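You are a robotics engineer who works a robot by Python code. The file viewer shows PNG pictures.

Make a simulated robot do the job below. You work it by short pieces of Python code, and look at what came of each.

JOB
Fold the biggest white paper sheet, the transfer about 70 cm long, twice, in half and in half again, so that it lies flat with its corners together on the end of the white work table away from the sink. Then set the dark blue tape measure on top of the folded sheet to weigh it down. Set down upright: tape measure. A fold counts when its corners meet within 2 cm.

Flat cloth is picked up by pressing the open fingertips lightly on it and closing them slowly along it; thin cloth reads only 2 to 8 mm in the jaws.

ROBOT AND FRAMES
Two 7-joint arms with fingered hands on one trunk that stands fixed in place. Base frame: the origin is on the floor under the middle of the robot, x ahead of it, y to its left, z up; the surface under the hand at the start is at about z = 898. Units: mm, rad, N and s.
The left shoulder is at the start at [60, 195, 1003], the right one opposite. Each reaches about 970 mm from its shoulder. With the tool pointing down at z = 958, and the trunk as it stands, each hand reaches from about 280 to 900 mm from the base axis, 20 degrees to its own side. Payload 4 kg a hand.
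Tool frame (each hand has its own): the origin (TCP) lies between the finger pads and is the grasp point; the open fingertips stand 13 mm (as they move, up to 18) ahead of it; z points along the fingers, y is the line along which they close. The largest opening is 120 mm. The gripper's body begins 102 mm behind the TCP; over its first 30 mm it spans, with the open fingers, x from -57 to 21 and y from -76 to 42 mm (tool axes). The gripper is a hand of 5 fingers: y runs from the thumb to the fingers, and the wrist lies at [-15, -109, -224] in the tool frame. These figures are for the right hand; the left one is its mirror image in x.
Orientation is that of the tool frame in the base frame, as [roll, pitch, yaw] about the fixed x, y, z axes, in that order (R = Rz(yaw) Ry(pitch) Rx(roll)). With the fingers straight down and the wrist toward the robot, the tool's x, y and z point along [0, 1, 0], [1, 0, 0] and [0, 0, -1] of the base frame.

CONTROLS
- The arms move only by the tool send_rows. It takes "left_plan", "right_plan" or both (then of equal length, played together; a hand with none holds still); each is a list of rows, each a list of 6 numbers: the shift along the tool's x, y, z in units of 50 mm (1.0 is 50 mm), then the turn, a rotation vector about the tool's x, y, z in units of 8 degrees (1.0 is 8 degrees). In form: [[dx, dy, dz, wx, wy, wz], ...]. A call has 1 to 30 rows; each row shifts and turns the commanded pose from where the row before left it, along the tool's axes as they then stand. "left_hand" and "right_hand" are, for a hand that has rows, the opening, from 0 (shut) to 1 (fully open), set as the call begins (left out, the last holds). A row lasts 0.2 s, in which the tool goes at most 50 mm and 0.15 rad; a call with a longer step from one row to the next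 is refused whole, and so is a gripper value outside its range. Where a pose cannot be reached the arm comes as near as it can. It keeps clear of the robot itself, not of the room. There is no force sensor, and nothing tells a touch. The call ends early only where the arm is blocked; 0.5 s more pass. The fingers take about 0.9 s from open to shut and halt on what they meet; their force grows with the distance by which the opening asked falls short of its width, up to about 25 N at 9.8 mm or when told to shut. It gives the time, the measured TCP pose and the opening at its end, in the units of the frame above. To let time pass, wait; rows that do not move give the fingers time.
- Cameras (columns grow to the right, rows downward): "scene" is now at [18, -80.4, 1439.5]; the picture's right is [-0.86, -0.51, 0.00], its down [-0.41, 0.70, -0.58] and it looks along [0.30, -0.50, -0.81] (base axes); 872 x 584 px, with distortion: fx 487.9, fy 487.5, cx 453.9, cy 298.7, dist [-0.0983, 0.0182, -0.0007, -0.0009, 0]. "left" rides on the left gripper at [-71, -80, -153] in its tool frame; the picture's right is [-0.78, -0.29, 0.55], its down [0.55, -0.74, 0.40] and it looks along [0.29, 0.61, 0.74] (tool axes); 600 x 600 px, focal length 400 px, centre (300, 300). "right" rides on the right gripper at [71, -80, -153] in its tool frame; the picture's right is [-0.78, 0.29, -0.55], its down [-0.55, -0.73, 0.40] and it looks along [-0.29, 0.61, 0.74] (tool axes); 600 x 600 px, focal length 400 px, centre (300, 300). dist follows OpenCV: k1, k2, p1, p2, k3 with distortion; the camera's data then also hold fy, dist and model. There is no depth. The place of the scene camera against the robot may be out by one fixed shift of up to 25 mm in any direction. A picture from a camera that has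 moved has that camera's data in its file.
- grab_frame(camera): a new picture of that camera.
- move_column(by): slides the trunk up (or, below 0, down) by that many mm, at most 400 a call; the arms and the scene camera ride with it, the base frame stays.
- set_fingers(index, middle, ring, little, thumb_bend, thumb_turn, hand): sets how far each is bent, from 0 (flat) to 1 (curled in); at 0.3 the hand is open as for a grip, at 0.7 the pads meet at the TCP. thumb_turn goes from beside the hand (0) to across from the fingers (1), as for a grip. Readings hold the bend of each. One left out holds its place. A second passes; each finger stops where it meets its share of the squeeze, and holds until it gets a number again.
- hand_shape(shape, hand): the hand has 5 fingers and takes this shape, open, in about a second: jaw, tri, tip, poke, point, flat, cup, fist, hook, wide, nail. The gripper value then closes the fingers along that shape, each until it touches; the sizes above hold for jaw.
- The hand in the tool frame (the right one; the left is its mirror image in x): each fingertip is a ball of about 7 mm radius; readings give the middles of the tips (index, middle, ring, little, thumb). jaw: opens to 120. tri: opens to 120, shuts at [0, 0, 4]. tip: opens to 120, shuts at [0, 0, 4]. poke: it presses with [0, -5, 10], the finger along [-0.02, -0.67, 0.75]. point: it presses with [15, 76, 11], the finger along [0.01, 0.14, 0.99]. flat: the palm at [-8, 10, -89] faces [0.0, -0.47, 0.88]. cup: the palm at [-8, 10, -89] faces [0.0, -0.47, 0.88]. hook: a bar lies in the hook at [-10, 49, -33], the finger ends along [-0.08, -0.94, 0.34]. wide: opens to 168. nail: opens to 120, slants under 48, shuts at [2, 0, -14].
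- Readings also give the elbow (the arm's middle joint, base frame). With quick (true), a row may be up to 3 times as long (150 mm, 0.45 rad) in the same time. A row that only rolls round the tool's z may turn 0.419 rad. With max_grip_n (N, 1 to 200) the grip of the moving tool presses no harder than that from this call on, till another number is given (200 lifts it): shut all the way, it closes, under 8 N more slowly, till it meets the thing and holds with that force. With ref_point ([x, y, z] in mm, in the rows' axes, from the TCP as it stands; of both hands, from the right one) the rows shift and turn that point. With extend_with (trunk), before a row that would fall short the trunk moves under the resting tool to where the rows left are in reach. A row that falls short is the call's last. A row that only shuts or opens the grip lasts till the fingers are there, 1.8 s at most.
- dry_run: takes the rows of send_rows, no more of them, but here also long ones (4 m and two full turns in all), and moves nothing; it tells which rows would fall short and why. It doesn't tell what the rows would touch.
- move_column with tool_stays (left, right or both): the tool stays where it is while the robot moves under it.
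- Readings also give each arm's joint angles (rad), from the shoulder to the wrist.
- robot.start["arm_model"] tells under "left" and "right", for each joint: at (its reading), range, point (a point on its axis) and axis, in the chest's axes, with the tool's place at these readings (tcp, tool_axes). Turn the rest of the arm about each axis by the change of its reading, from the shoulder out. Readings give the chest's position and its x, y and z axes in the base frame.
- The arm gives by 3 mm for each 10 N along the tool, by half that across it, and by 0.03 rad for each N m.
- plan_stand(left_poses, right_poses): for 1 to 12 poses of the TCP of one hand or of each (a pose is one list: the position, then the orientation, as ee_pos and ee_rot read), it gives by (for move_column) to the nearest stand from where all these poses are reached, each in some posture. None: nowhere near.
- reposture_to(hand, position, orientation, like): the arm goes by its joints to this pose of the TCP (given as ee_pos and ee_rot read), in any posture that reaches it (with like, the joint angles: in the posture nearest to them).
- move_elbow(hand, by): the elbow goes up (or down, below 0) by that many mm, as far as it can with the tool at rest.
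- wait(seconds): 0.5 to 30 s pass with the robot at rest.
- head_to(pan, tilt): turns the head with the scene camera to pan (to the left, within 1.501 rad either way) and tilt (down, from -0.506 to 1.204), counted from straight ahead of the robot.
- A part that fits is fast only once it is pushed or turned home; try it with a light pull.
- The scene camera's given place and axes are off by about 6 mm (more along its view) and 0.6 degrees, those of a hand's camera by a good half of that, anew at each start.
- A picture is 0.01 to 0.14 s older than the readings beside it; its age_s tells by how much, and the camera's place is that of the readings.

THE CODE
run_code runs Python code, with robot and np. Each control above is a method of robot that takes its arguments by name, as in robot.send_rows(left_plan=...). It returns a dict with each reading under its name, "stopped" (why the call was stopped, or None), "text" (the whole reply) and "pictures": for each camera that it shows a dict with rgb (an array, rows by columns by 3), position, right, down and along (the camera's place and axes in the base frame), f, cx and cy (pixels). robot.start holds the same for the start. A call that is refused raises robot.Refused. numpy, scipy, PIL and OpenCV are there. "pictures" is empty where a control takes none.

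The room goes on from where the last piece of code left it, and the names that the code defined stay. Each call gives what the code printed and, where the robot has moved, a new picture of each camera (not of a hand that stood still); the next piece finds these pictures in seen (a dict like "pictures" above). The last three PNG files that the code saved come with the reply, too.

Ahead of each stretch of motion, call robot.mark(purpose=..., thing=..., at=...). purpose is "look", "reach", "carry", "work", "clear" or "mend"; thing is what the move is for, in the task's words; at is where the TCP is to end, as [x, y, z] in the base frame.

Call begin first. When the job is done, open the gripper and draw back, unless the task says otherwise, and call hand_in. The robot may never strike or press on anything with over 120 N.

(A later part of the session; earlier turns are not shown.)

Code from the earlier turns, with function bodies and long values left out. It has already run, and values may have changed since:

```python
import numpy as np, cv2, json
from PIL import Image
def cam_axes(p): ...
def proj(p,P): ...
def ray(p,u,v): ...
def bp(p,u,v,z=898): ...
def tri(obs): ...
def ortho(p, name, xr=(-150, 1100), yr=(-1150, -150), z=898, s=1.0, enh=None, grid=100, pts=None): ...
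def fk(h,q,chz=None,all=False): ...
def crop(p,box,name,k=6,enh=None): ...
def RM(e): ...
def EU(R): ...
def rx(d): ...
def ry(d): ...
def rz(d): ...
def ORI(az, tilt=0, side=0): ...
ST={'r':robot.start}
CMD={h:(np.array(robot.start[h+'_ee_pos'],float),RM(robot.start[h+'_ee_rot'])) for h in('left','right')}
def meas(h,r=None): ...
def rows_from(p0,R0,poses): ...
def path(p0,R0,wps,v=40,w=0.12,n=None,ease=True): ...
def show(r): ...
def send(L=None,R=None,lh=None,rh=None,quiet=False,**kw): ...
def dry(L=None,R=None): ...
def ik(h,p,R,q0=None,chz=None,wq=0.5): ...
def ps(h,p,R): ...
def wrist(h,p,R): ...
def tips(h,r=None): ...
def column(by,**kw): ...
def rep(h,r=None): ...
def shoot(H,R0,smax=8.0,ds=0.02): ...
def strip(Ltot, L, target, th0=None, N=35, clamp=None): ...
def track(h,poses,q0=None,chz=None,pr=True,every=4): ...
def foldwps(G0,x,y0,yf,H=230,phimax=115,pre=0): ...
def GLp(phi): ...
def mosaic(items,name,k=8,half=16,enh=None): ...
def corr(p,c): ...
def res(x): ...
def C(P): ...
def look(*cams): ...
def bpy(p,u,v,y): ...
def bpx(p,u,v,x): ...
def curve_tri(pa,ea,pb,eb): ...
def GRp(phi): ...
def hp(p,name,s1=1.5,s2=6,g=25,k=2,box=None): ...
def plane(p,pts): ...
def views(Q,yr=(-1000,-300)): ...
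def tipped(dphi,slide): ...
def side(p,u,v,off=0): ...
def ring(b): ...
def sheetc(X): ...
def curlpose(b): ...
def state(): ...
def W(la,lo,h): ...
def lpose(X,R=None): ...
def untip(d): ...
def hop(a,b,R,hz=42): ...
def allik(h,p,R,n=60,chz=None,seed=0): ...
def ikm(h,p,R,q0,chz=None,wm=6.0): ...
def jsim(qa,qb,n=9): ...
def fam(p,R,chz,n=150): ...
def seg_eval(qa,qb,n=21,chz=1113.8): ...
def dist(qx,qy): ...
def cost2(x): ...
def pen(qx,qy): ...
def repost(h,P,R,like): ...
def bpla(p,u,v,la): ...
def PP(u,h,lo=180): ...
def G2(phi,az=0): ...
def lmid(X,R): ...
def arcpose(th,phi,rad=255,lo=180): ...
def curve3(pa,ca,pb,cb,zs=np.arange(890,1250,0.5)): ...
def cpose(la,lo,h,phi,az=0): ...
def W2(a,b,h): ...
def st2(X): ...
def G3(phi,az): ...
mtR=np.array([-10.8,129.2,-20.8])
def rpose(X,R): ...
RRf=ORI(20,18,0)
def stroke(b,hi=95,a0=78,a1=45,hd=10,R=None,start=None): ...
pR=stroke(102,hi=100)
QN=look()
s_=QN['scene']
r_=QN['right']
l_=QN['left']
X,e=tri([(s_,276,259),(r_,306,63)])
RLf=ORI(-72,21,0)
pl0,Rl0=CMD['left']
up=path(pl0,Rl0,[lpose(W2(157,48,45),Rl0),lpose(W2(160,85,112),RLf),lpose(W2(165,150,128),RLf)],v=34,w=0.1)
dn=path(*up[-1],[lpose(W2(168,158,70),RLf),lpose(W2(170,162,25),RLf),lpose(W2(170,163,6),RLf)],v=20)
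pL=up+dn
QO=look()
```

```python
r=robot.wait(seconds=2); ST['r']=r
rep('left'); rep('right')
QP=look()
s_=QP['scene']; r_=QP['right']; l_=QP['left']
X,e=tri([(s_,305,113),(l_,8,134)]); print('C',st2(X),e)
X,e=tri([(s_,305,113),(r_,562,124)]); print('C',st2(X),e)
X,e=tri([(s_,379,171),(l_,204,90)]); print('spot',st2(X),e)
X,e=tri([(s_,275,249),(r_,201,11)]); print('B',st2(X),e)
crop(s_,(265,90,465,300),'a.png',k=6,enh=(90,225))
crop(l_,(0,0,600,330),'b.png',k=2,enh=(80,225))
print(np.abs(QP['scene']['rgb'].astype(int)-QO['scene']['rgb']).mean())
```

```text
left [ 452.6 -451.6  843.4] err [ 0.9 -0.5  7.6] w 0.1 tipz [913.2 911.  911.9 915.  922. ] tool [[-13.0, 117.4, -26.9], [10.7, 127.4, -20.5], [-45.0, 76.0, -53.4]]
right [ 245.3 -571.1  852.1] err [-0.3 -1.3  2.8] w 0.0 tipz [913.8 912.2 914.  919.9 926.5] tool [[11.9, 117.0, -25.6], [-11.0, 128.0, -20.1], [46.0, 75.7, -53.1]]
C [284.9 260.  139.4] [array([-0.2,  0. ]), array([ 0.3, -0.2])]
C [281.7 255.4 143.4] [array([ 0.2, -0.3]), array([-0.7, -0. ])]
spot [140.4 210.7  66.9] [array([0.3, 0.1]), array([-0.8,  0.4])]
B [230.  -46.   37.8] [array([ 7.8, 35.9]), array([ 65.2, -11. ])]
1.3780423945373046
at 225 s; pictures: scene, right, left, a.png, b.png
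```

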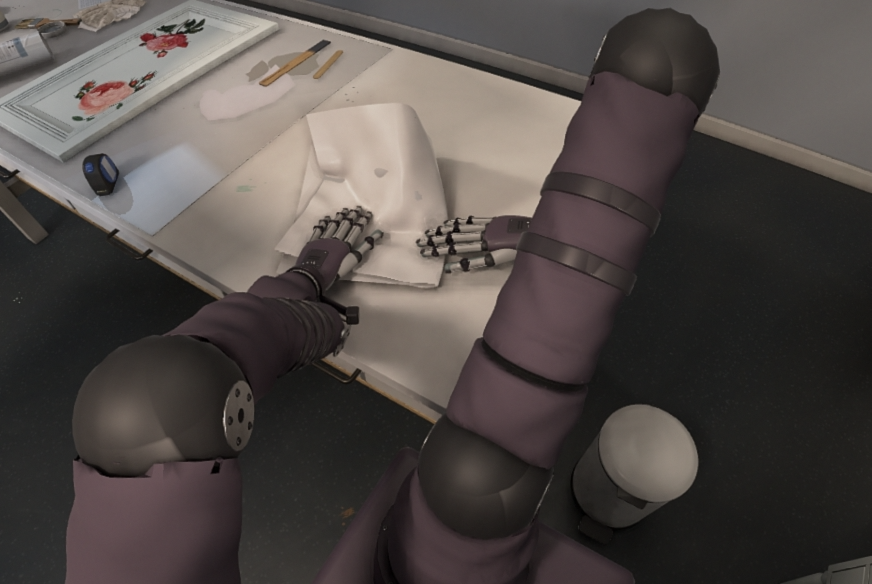

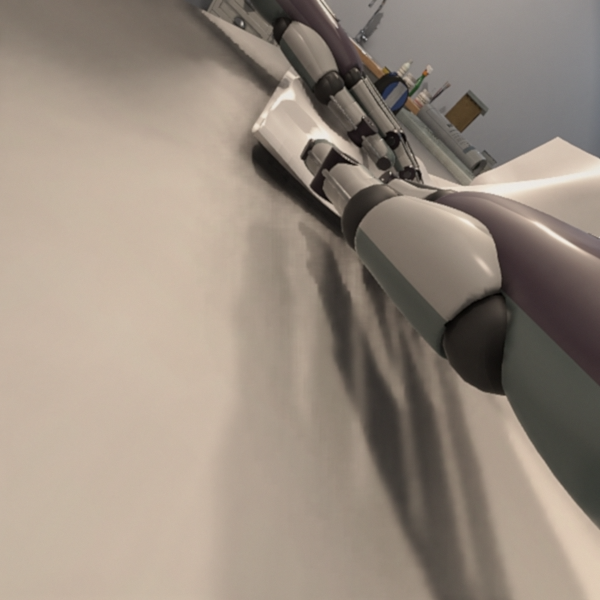

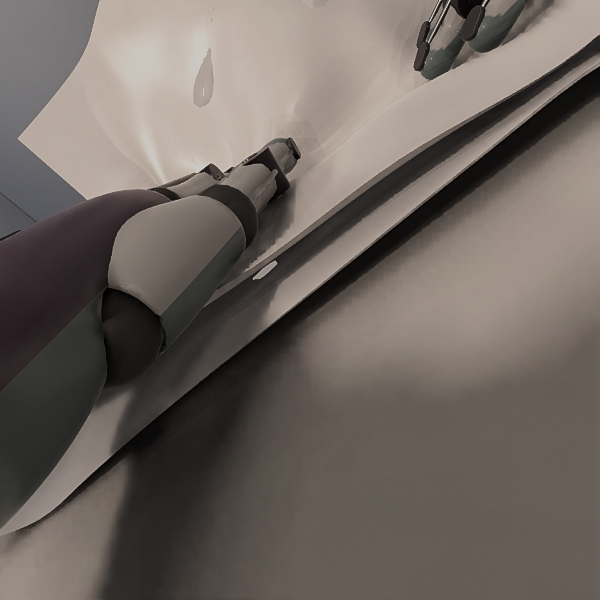

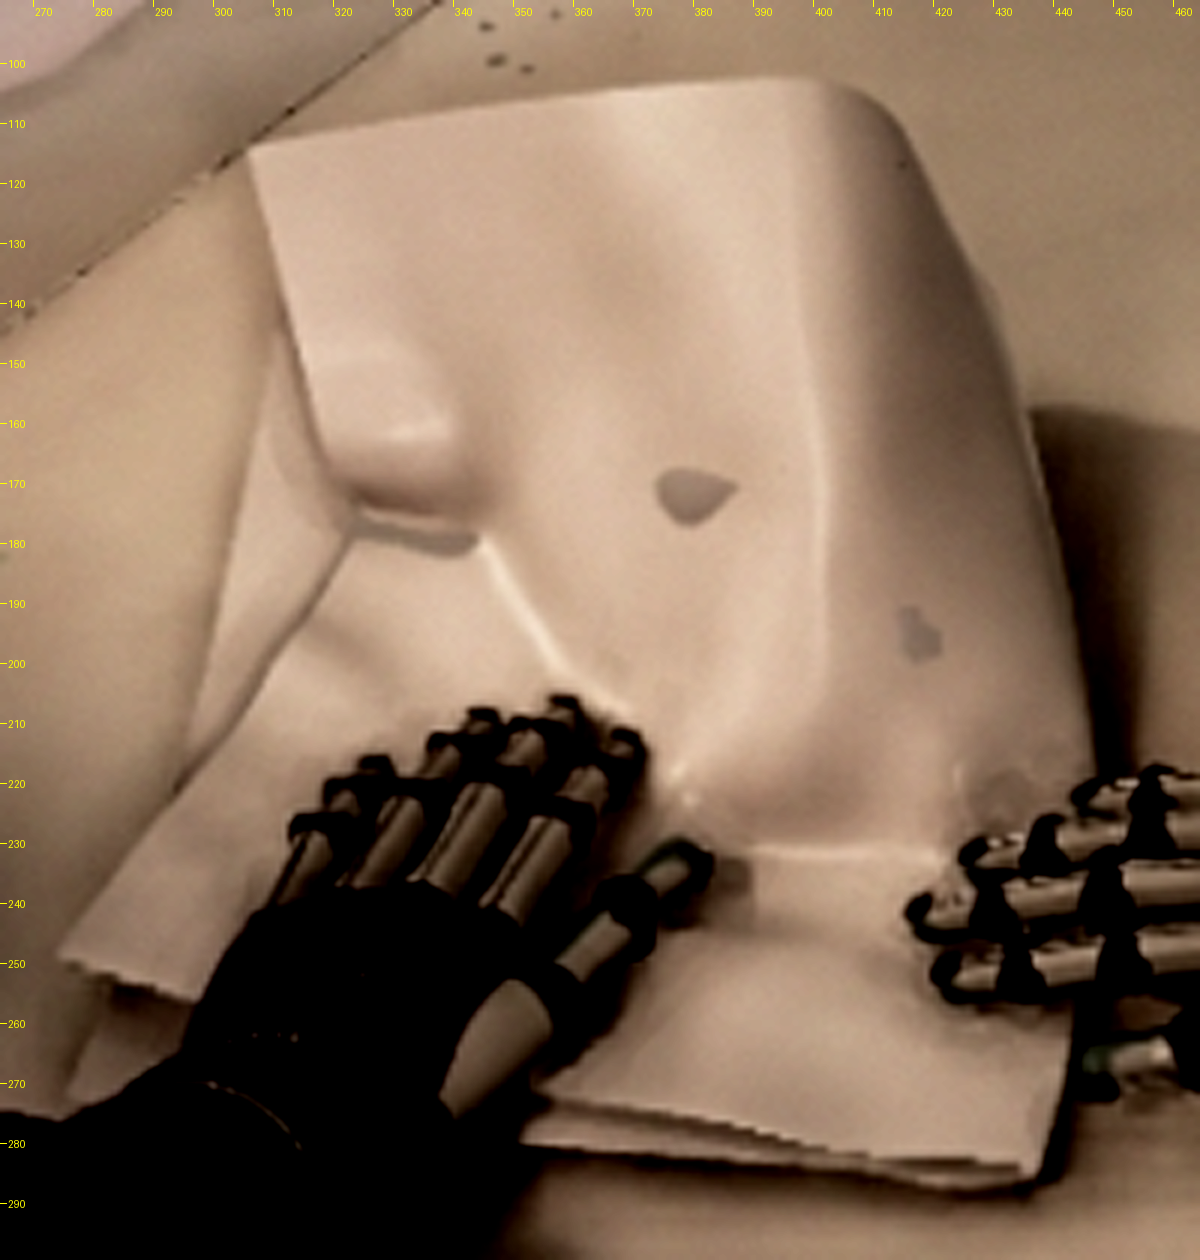

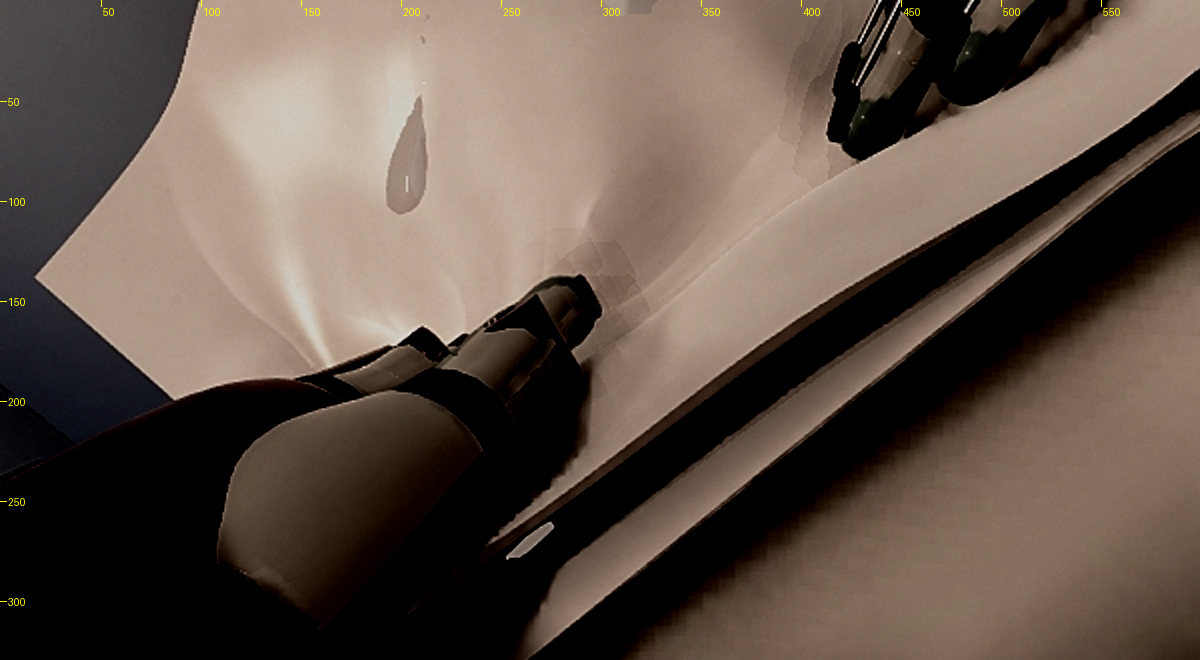

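```python
pR=stroke(150,hi=120,a0=76,a1=42,hd=10); print(len(pR))
pL=[lpose(W2(170,163,8.5),RLf)]*len(pR)
robot.mark(purpose='work',thing='crease of the second fold of the transfer sheet',at=[float(v) for v in pR[-1][0]])
r=send(L=pL,R=pR); rep('right'); print([st2(t).tolist() for t in tips('right')]); rep('left')
QQ=look()
crop(QQ['scene'],(265,70,485,300),'a.png',k=5,enh=(90,225))
```

```text
13
left [ 451.7 -452.1  842. ] [ 2.762 -0.005  0.313] w 114.2 err [ 0.  -1.   3.7] 0.8 q [-1.09  1.33 -0.17  1.5  -0.46 -0.44  0.29] elb [ 229.  -80. 1264.]
right [ 261.7 -614.8  853.2] [2.8   0.012 1.927] w 0.0 err [2.8 1.2 3.9] 1.8 q [ 1.53  0.5   0.15  1.64  0.94  1.16 -2.41] elb [  75. -479. 1321.]
clock 228.6 chest [1.2, -1.4, 1113.8] stopped None
right [ 261.7 -614.8  853.2] err [2.8 1.2 3.9] w 0.0 tipz [916.4 916.8 916.9 922.2 928. ] tool [[11.9, 117.0, -25.6], [-9.5, 128.4, -21.7], [46.0, 75.7, -53.1]]
[[30.0, 125.7, 17.4], [42.4, 147.0, 17.8], [32.9, 170.7, 17.9], [4.6, 193.7, 23.2], [-18.6, 92.1, 29.0]]
left [ 451.7 -452.1  842. ] err [ 0.  -1.   3.7] w 114.2 tipz [909.9 909.5 909.5 913.1 919. ] tool [[-11.9, 116.4, -26.7], [10.2, 129.1, -21.1], [-45.8, 75.8, -52.9]]
at 229 s; pictures: scene, right, left, a.png
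```

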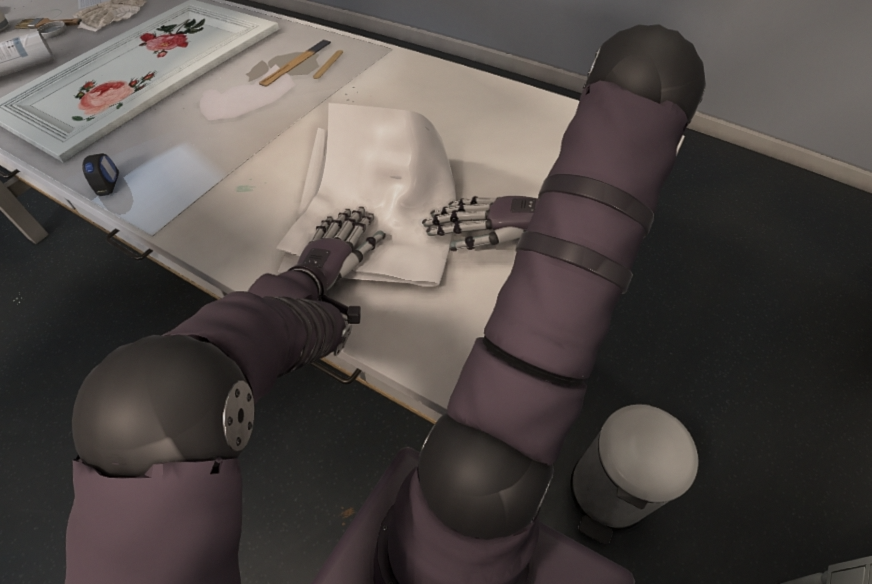

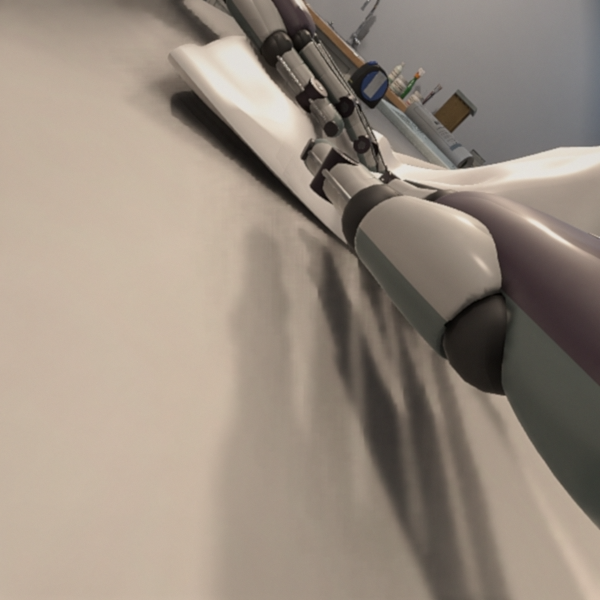

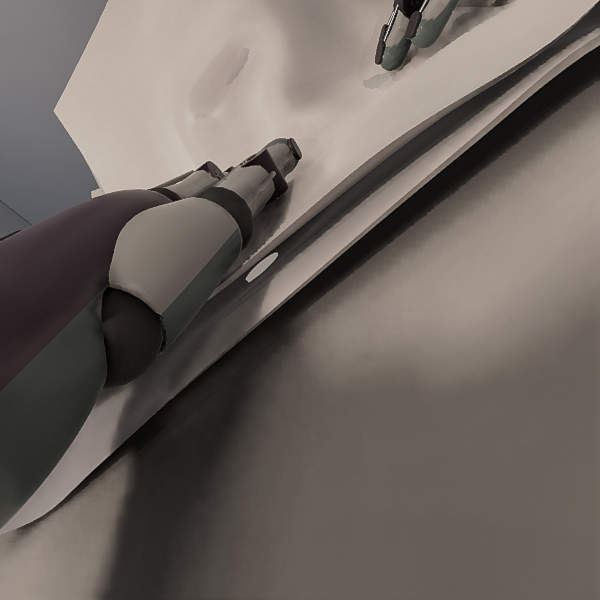

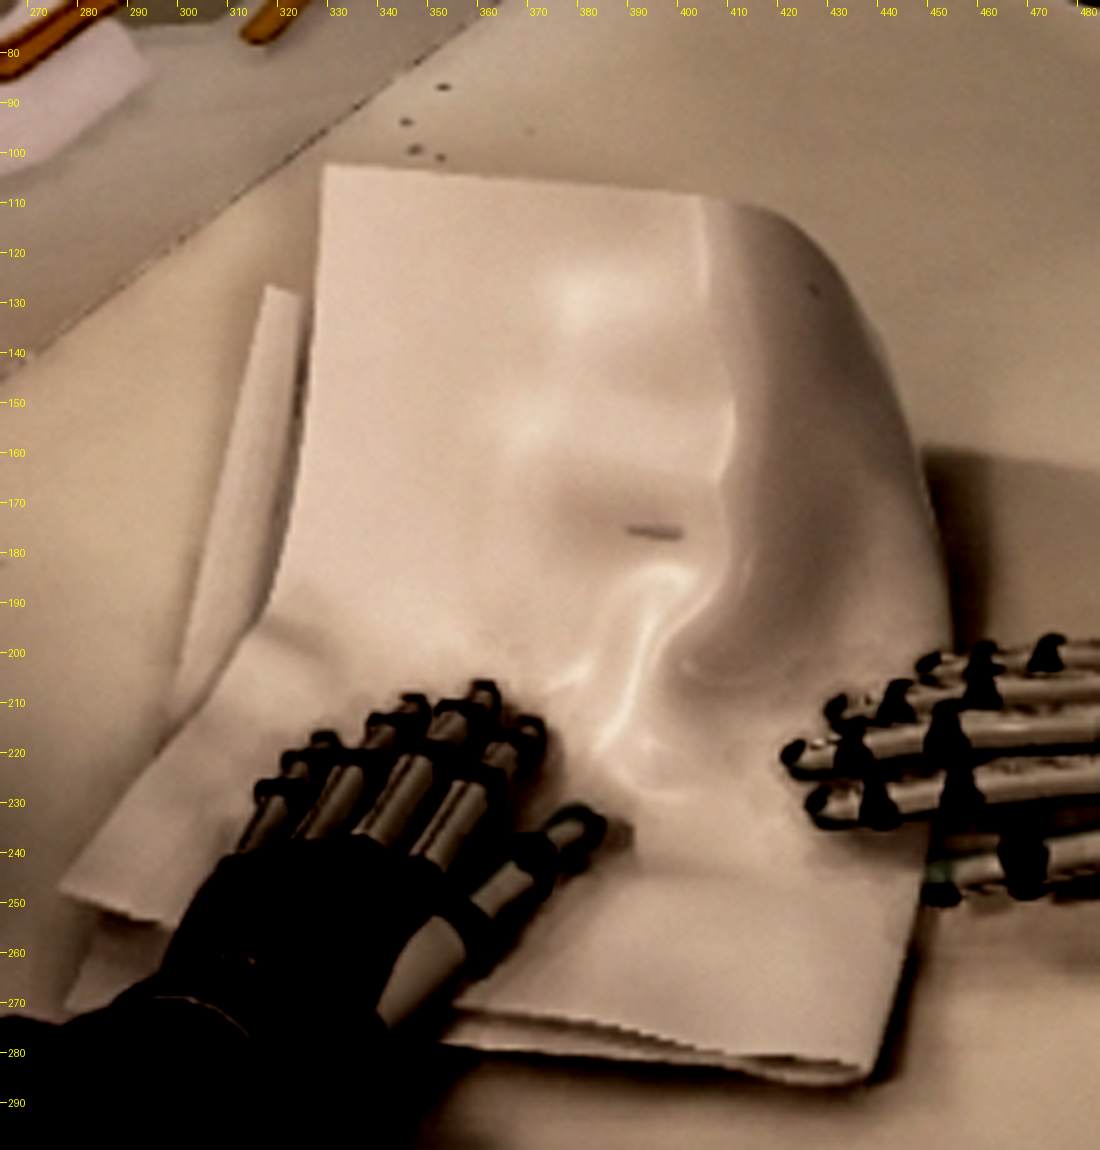

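```python
s_=QQ['scene']; l_=QQ['left']
X,e=tri([(s_,329.5,102),(l_,54,111)]); print('C',st2(X),e)
X,e=tri([(s_,318,126.5),(l_,91,192)]); print('Dt',st2(X),e)
for uv in [(447,255),(454,200),(449,160),(432,122)]: print('s',uv,[st2(bp(s_,*uv,z=z)).tolist() for z in (909,929,959,999)])
pR=stroke(196,hi=115,a0=76,a1=40,hd=9.5); print(len(pR))
robot.mark(purpose='work',thing='crease of the second fold of the transfer sheet',at=[float(v) for v in pR[-1][0]])
r=send(R=pR); rep('right'); print([st2(t).tolist() for t in tips('right')]); rep('left')
QR=look()
crop(QR['scene'],(265,70,485,300),'a.png',k=5,enh=(90,225))
Image.fromarray(QR['left']['rgb']).save('b.png')
```

```text
C [258.1 308.8 133.8] [array([-0.6,  0.1]), array([ 1.2, -0.9])]
Dt [296.1 315.3  71.5] [array([-0.3,  0.1]), array([ 0.5, -0.5])]
s (447, 255) [[-7.3, 84.9, 10.0], [-10.6, 68.0, 30.0], [-15.6, 42.6, 60.0], [-22.3, 8.8, 100.0]]
s (454, 200) [[5.4, 221.0, 10.0], [1.6, 199.7, 30.0], [-4.0, 167.9, 60.0], [-11.4, 125.4, 100.0]]
s (449, 160) [[36.4, 334.9, 10.0], [31.6, 310.1, 30.0], [24.5, 272.8, 60.0], [15.1, 223.1, 100.0]]
s (432, 122) [[97.3, 457.1, 10.0], [90.6, 428.3, 30.0], [80.7, 385.4, 60.0], [67.4, 328.0, 100.0]]
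13
left [ 450.3 -451.8  841.7] [ 2.772e+00 -2.000e-03  3.100e-01] w 0.1 err [-1.4 -0.7  3.4] 0.3 q [-1.09  1.33 -0.17  1.5  -0.47 -0.43  0.29] elb [ 229.  -80. 1264.]
right [ 276.3 -658.9  851.3] [2.808 0.008 1.929] w 0.0 err [3.8 1.1 2.5] 1.3 q [ 1.53  0.57  0.19  1.47  0.88  1.18 -2.3 ] elb [  76. -499. 1299.]
clock 232.4 chest [1.3, -1.8, 1113.7] stopped None
right [ 276.3 -658.9  851.3] err [3.8 1.1 2.5] w 0.0 tipz [913.7 913.1 916.  920.  925.9] tool [[11.9, 117.0, -25.6], [-11.5, 128.9, -20.6], [46.0, 75.7, -53.1]]
[[29.4, 172.1, 14.7], [42.7, 195.4, 14.1], [32.3, 216.9, 17.0], [3.1, 240.8, 21.0], [-19.1, 138.7, 26.9]]
left [ 450.3 -451.8  841.7] err [-1.4 -0.7  3.4] w 0.1 tipz [908.7 907.4 908.  912.  918.5] tool [[-12.0, 116.6, -26.7], [10.9, 129.2, -20.4], [-44.9, 75.9, -53.1]]
at 233 s; pictures: scene, right, left, a.png, b.png
```

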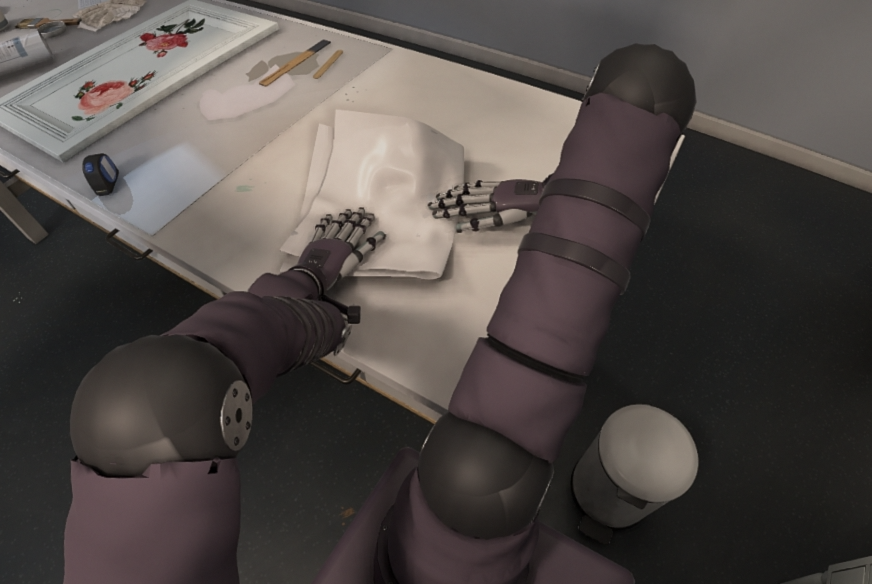

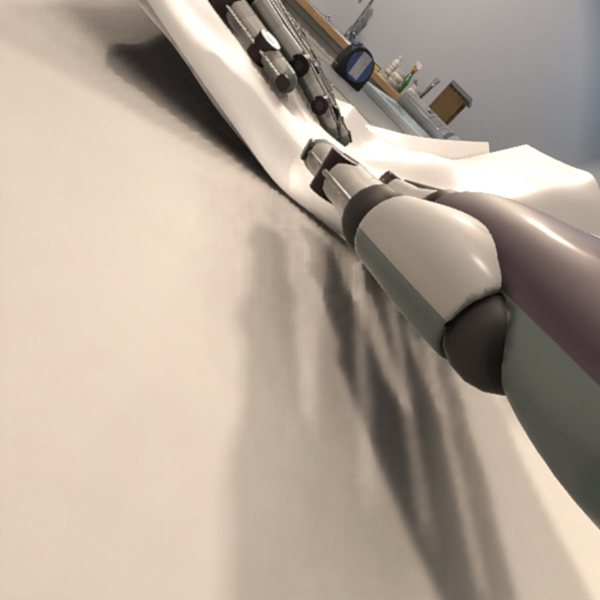

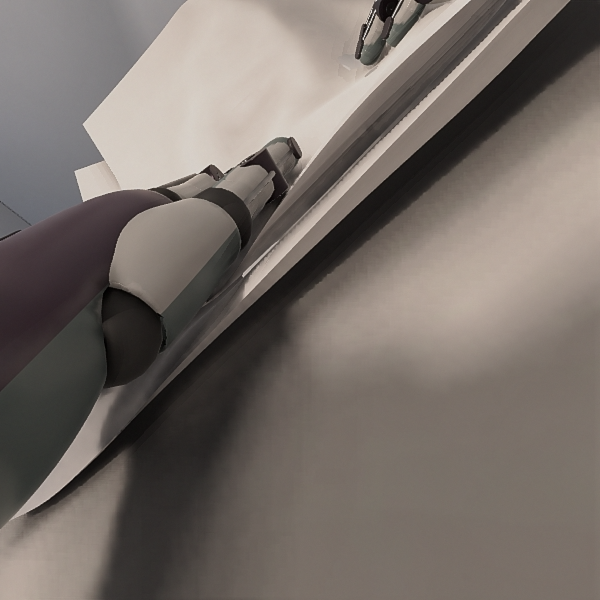

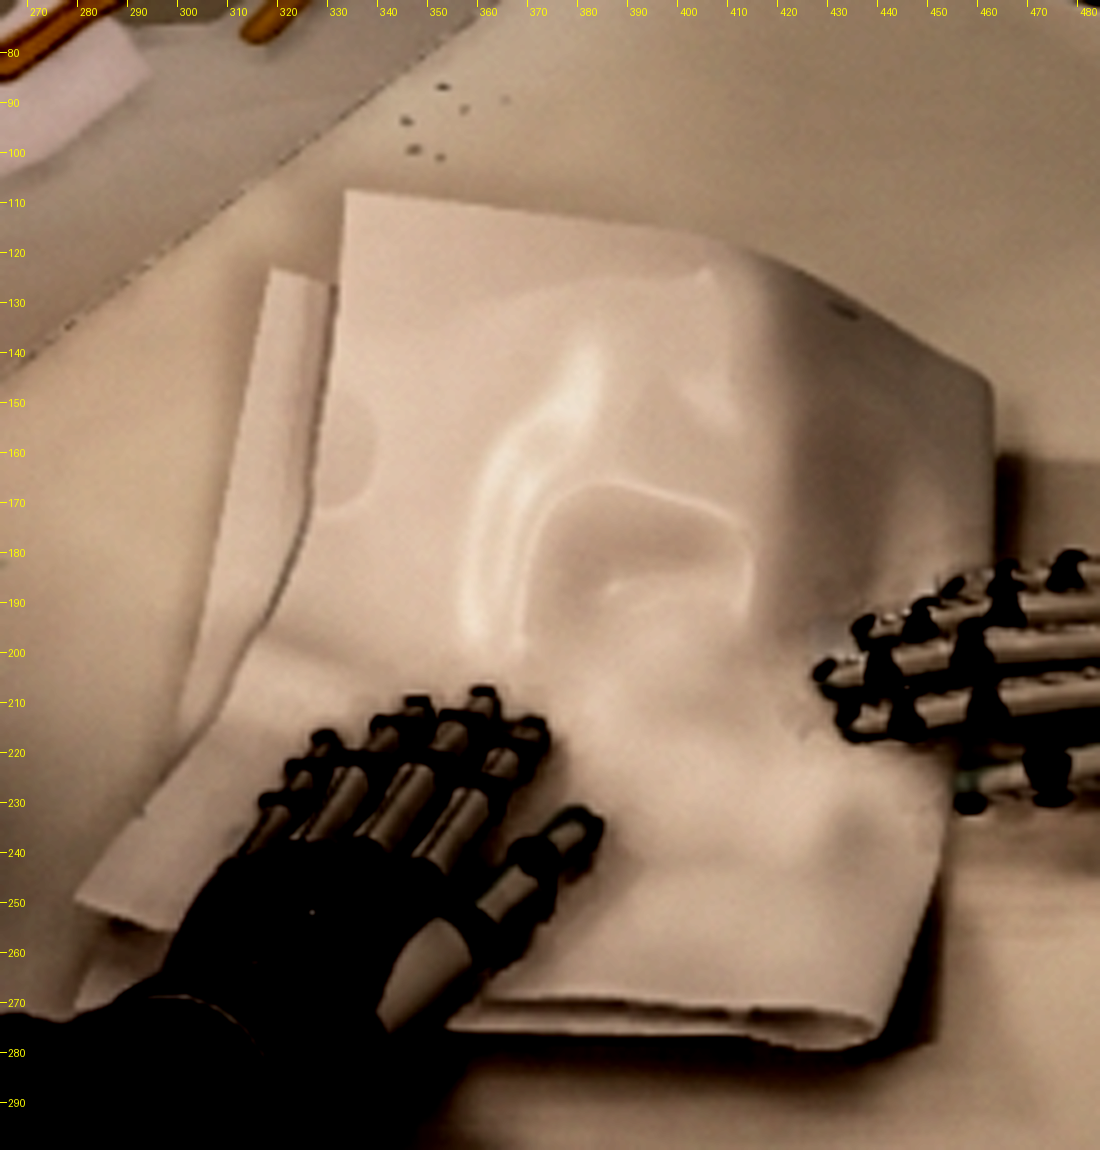

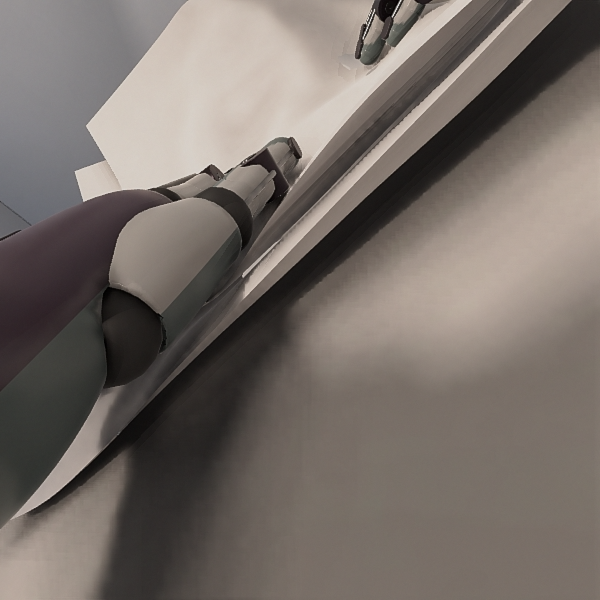

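```python
s_=QR['scene']; l_=QR['left']; r_=QR['right']
X,e=tri([(s_,333.5,107.5),(l_,86,124)]); print('C',st2(X),e)
X,e=tri([(s_,319,123),(l_,75,171)]); print('Dt',st2(X),e)
X,e=tri([(s_,333.5,107.5),(r_,527,145)]); print('C',st2(X),e)
X,e=tri([(s_,319,123),(r_,488,142)]); print('Dt',st2(X),e)
X,e=tri([(s_,408,118),(r_,590,175)]); print('hump?',st2(X),e)
for uv in [(438,279),(452,240),(463,180),(463,148),(408,118),(430,128)]: print('s',uv,[st2(bp(s_,*uv,z=z)).tolist() for z in (909,929,959,999)])
crop(r_,(100,0,600,260),'a.png',k=2,enh=(90,250))
```

```text
C [256.2 328.4 109.8] [array([ 2., -0.]), array([-3.3,  2.4])]
Dt [284.6 304.6  88.1] [array([ 0.5, -0.1]), array([-0.8,  0.7])]
C [259.1 325.7 110.9] [array([-0. ,  0.1]), array([0.3, 0. ])]
Dt [285.1 303.3  88.6] [array([-0. ,  0.1]), array([0.2, 0. ])]
hump? [109.2 308.9 114. ] [array([-0.6,  0.9]), array([3.3, 0.1])]
s (438, 279) [[-2.4, 31.1, 10.0], [-6.0, 15.9, 30.0], [-11.2, -6.9, 60.0], [-18.2, -37.3, 100.0]]
s (452, 240) [[-9.4, 120.4, 10.0], [-12.6, 102.4, 30.0], [-17.6, 75.3, 60.0], [-24.1, 39.2, 100.0]]
s (463, 180) [[-1.8, 279.6, 10.0], [-5.3, 256.6, 30.0], [-10.5, 222.0, 60.0], [-17.6, 175.8, 100.0]]
s (463, 148) [[15.0, 378.6, 10.0], [11.0, 352.3, 30.0], [4.9, 313.1, 60.0], [-3.2, 260.6, 100.0]]
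s (408, 118) [[152.5, 461.9, 10.0], [144.0, 433.0, 30.0], [131.4, 389.8, 60.0], [114.7, 332.1, 100.0]]
s (430, 128) [[96.8, 434.2, 10.0], [90.2, 406.3, 30.0], [80.2, 364.3, 60.0], [67.0, 308.3, 100.0]]
at 233 s; pictures: a.png
```

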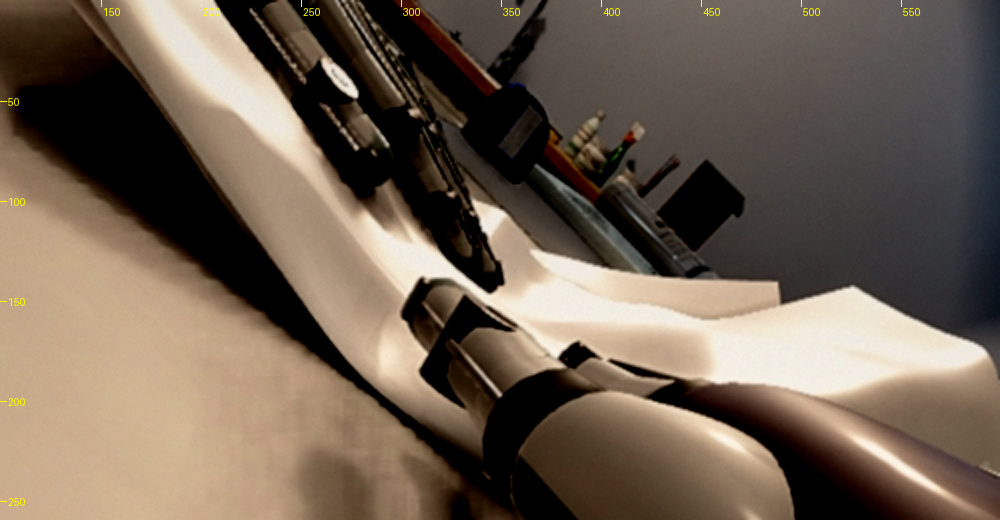

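```python
RR8=ORI(17,10,0)
p0,R0=CMD['right']
up=path(p0,R0,[rpose(W2(42,196,55),R0),rpose(W2(85,210,125),ORI(18,14,0)),rpose(W2(165,240,135),RR8)],v=40,w=0.12)
dn=path(*up[-1],[rpose(W2(170,244,70),RR8),rpose(W2(166,245,20),RR8),rpose(W2(150,245,13),RR8)],v=20)
pR=up+dn; print(len(pR),dry(R=pR))
pL=[lpose(W2(170,163,5.5),RLf)]*len(pR)
robot.mark(purpose='work',thing='far half of the folded transfer sheet, smoothing toward the crease',at=[float(v) for v in pR[-1][0]])
r=send(L=pL,R=pR); rep('right'); print([st2(t).tolist() for t in tips('right')]); rep('left')
QS=look()
crop(QS['scene'],(265,70,485,300),'a.png',k=5,enh=(90,225))
```

```text
15 every row is in reach
right fingertips at the last pose, as now bent (base frame): [[487.0, -621.0, 915.0], [505.0, -640.0, 911.0], [502.0, -664.0, 915.0], [482.0, -694.0, 924.0], [434.0, -602.0, 935.0]]
left [ 451.6 -451.7  840. ] [ 2.761e+00 -1.000e-03  3.080e-01] w 0.1 err [-0.1 -0.6  4.7] 0.9 q [-1.09  1.34 -0.17  1.5  -0.46 -0.45  0.28] elb [ 229.  -79. 1263.]
right [ 383.  -665.5  868.9] [2.969 0.004 1.871] w 0.0 err [-1.4 -0.3 -0.2] 0.3 q [ 1.28  0.54  0.21  1.42  0.73  0.91 -1.94] elb [ 131. -484. 1309.]
clock 239.2 chest [1.6, -1.4, 1113.6] stopped None
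right [ 383.  -665.5  868.9] err [-1.4 -0.3 -0.2] w 0.0 tipz [914.2 910.1 914.9 924.5 934. ] tool [[11.9, 117.0, -25.6], [-10.9, 128.3, -19.4], [46.0, 75.7, -53.1]]
[[136.9, 221.0, 15.2], [148.1, 244.4, 11.1], [137.7, 265.9, 15.9], [107.9, 288.0, 25.5], [93.0, 184.9, 35.0]]
left [ 451.6 -451.7  840. ] err [-0.1 -0.6  4.7] w 0.1 tipz [908.1 905.2 907.7 911.  917.5] tool [[-12.0, 116.6, -26.7], [11.3, 127.9, -19.0], [-44.9, 75.9, -53.1]]
at 240 s; pictures: scene, right, a.png
```

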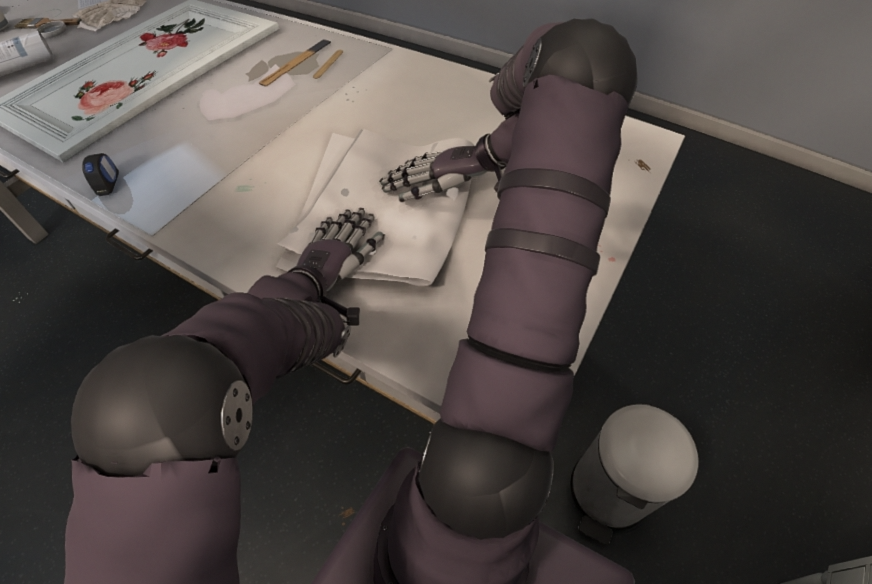

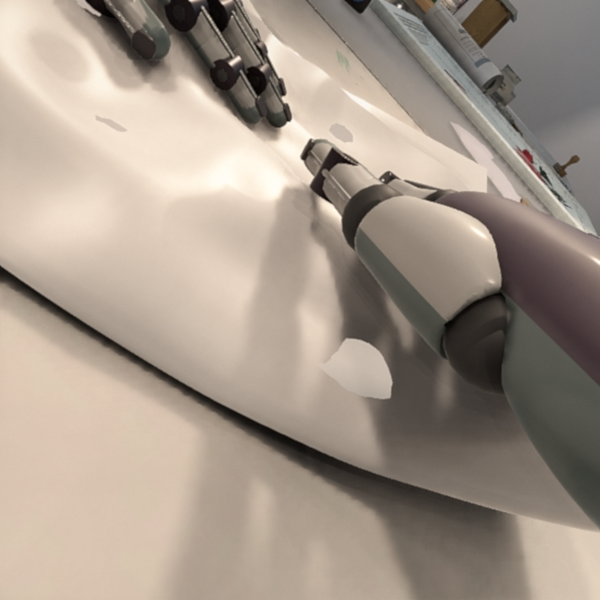

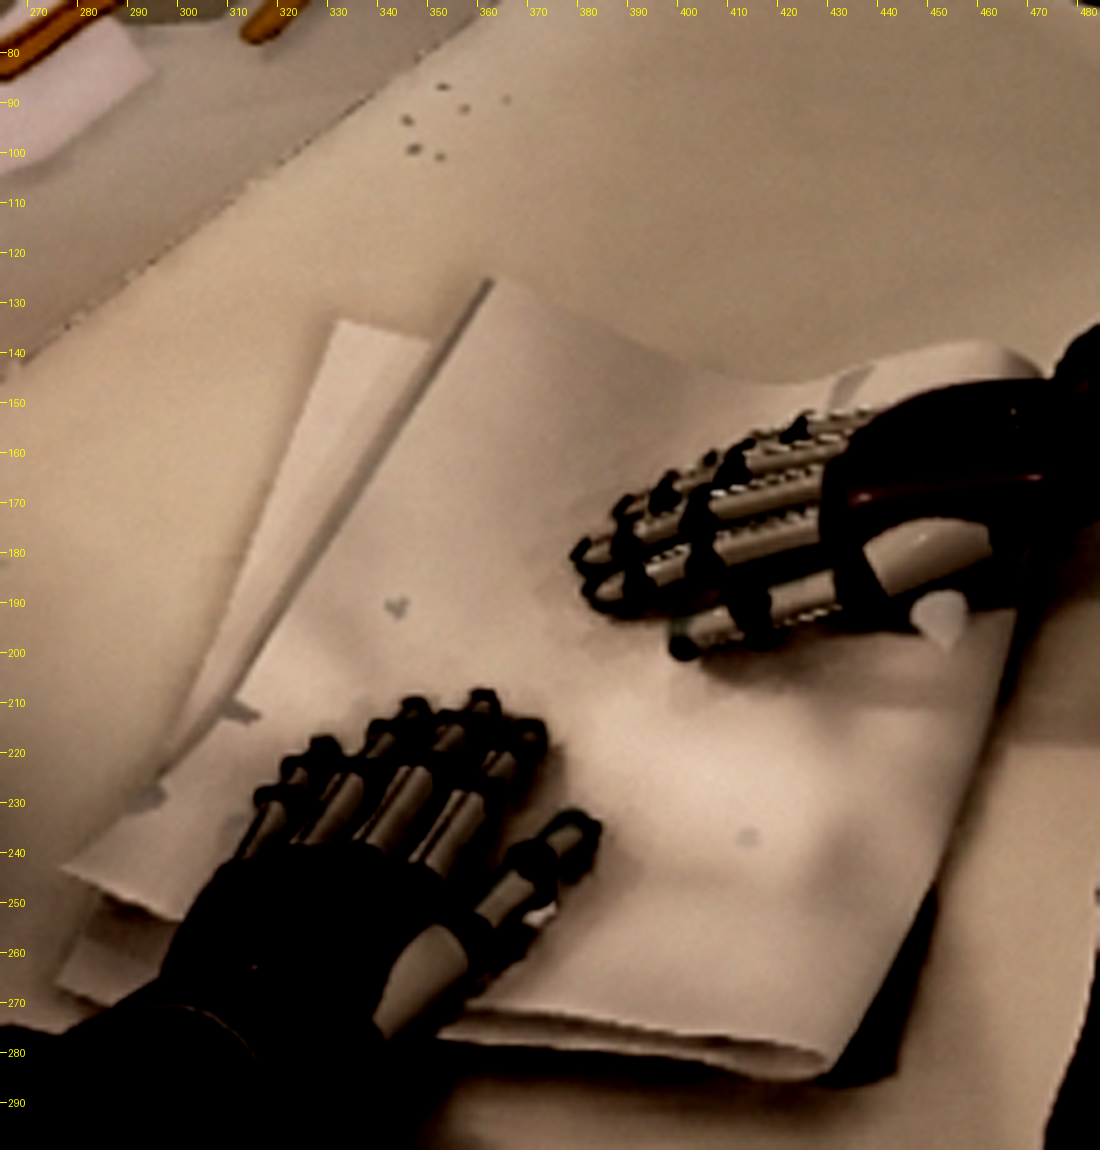

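```python
s_=QS['scene']; l_=QS['left']; r_=QS['right']
for nm,uv in [('C',(363.5,124.5)),('Dt',(332,133.5)),('A',(276,267)),('B',(277,243)),('K',(431,284)),('f',(451,245)),('f',(467,195)),('f',(472,145)),('top',(460,138)),('val',(418,146))]:
    print(nm,uv,[st2(bp(s_,*uv,z=z)).tolist() for z in (899,914,929,949)])
X,e=tri([(s_,332,133.5),(r_,486,166)]); print('Dt',st2(X),e)
for uv in [(0,266),(150,371),(300,444),(450,497),(590,527)]: print('r',uv,[st2(bp(r_,*uv,z=z)).tolist() for z in (904,914,929)])
X,e=tri([(s_,453,194),(r_,360,368)]); print('spot',st2(X),e)
crop(r_,(230,0,600,260),'a.png',k=3,enh=(120,250))
Image.fromarray(l_['rgb']).save('b.png')
```

```text
C (363.5, 124.5) [[248.1, 434.9, 0.0], [239.7, 414.1, 15.0], [231.2, 393.5, 30.0], [220.0, 366.0, 50.0]]
Dt (332, 133.5) [[306.5, 391.3, 0.0], [296.8, 371.6, 15.0], [287.0, 352.0, 30.0], [273.9, 325.8, 50.0]]
A (276, 267) [[278.0, 13.6, 0.0], [268.9, 2.8, 15.0], [259.8, -8.0, 30.0], [247.6, -22.4, 50.0]]
B (277, 243) [[298.1, 66.2, 0.0], [288.4, 54.2, 15.0], [278.9, 42.1, 30.0], [266.1, 26.1, 50.0]]
K (431, 284) [[8.6, 26.4, 0.0], [5.8, 15.3, 15.0], [3.0, 4.2, 30.0], [-0.7, -10.6, 50.0]]
f (451, 245) [[-8.1, 117.5, 0.0], [-10.5, 104.2, 15.0], [-13.0, 91.0, 30.0], [-16.2, 73.3, 50.0]]
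f (467, 195) [[-14.7, 249.8, 0.0], [-17.0, 233.5, 15.0], [-19.3, 217.2, 30.0], [-22.4, 195.4, 50.0]]
f (472, 145) [[0.1, 405.4, 0.0], [-2.5, 385.4, 15.0], [-5.2, 365.5, 30.0], [-8.7, 338.9, 50.0]]
top (460, 138) [[29.2, 424.7, 0.0], [26.0, 404.2, 15.0], [22.7, 383.8, 30.0], [18.2, 356.7, 50.0]]
val (418, 146) [[111.6, 380.7, 0.0], [106.4, 361.3, 15.0], [101.2, 341.9, 30.0], [94.2, 316.1, 50.0]]
Dt [276.5 331.7  46.3] [array([ 0.1, -0.3]), array([-0.9,  0. ])]
r (0, 266) [[-12.9, 121.3, 5.0], [-19.4, 124.4, 15.0], [-29.0, 129.1, 30.0]]
r (150, 371) [[-19.8, 165.4, 5.0], [-25.5, 164.2, 15.0], [-34.2, 162.2, 30.0]]
r (300, 444) [[-18.7, 216.6, 5.0], [-24.6, 210.3, 15.0], [-33.5, 200.8, 30.0]]
r (450, 497) [[-9.6, 288.6, 5.0], [-16.4, 275.1, 15.0], [-26.6, 254.9, 30.0]]
r (590, 527) [[15.2, 402.6, 5.0], [6.0, 377.9, 15.0], [-7.9, 340.8, 30.0]]
spot [  8.2 225.6  20.6] [array([ 0. , -0.2]), array([-0.7,  0.1])]
at 240 s; pictures: a.png, b.png
```

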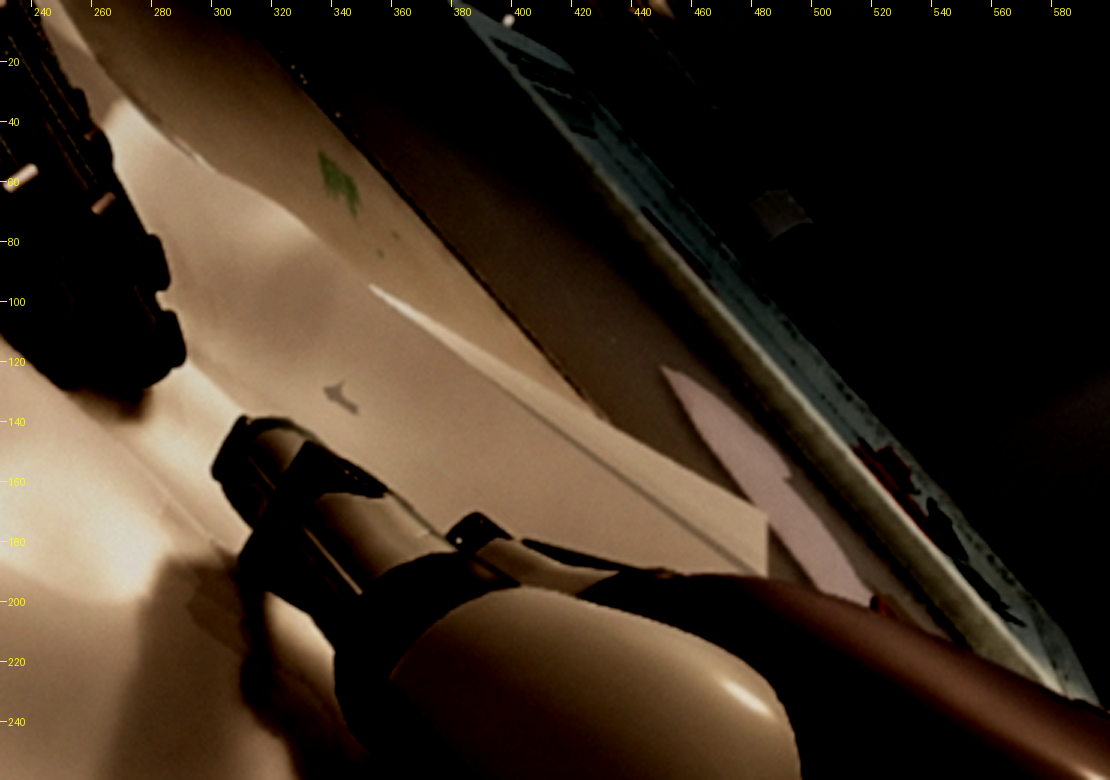

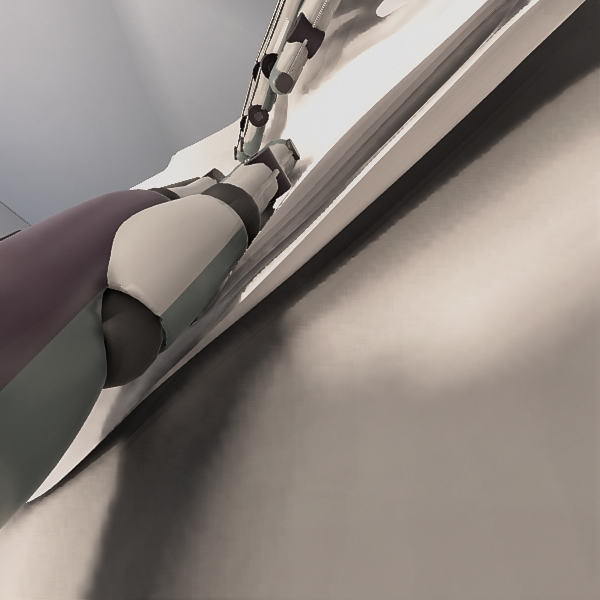

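```python
p0,R0=CMD['right']; pl0,Rl0=CMD['left']
RRv=ORI(10,0,0); RLv=ORI(-72,5,0)
pL=path(pl0,Rl0,[(pl0+[0,0,40],Rl0),lpose(W2(165,120,100),ORI(-72,14,0)),lpose(W2(160,70,140),RLv)],v=34,w=0.1); n=len(pL)
pR=path(p0,R0,[(p0+[0,0,45],R0),rpose(W2(125,255,110),ORI(14,6,0)),rpose(W2(100,270,160),RRv)],n=n)
print(dry(L=pL,R=pR))
robot.mark(purpose='mend',thing='top half of the folded transfer sheet, letting it slide back',at=[float(v) for v in pR[-1][0]])
r=send(L=pL,R=pR)
QT=look()
crop(QT['scene'],(265,70,485,300),'a.png',k=5,enh=(90,225))
```

```text
every row is in reach
left fingertips at the last pose, as now bent (base frame): [[430.0, -466.0, 1043.0], [456.0, -470.0, 1037.0], [474.0, -453.0, 1042.0], [489.0, -421.0, 1054.0], [387.0, -434.0, 1066.0]]
right fingertips at the last pose, as now bent (base frame): [[451.0, -659.0, 1064.0], [466.0, -680.0, 1057.0], [460.0, -704.0, 1062.0], [440.0, -730.0, 1078.0], [405.0, -633.0, 1091.0]]
left [ 406.5 -355.1 1007.4] [ 3.053 -0.004  0.315] w 114.1 err [-0.2 -1.2  3.9] 0.2 q [-0.86  0.8   0.22  1.79 -0.78  0.2   0.42] elb [ 236.   68. 1392.]
right [ 337.  -690.7 1037.9] [-3.14  -0.005  1.743] w 0.0 err [-1.   0.9 -0.3] 0.3 q [ 1.17  0.23  0.11  1.39  0.49  1.07 -1.49] elb [ 109. -409. 1390.]
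clock 242.2 chest [-0.2, -2.9, 1112.1] stopped None
at 242 s; pictures: scene, right, left, a.png
```

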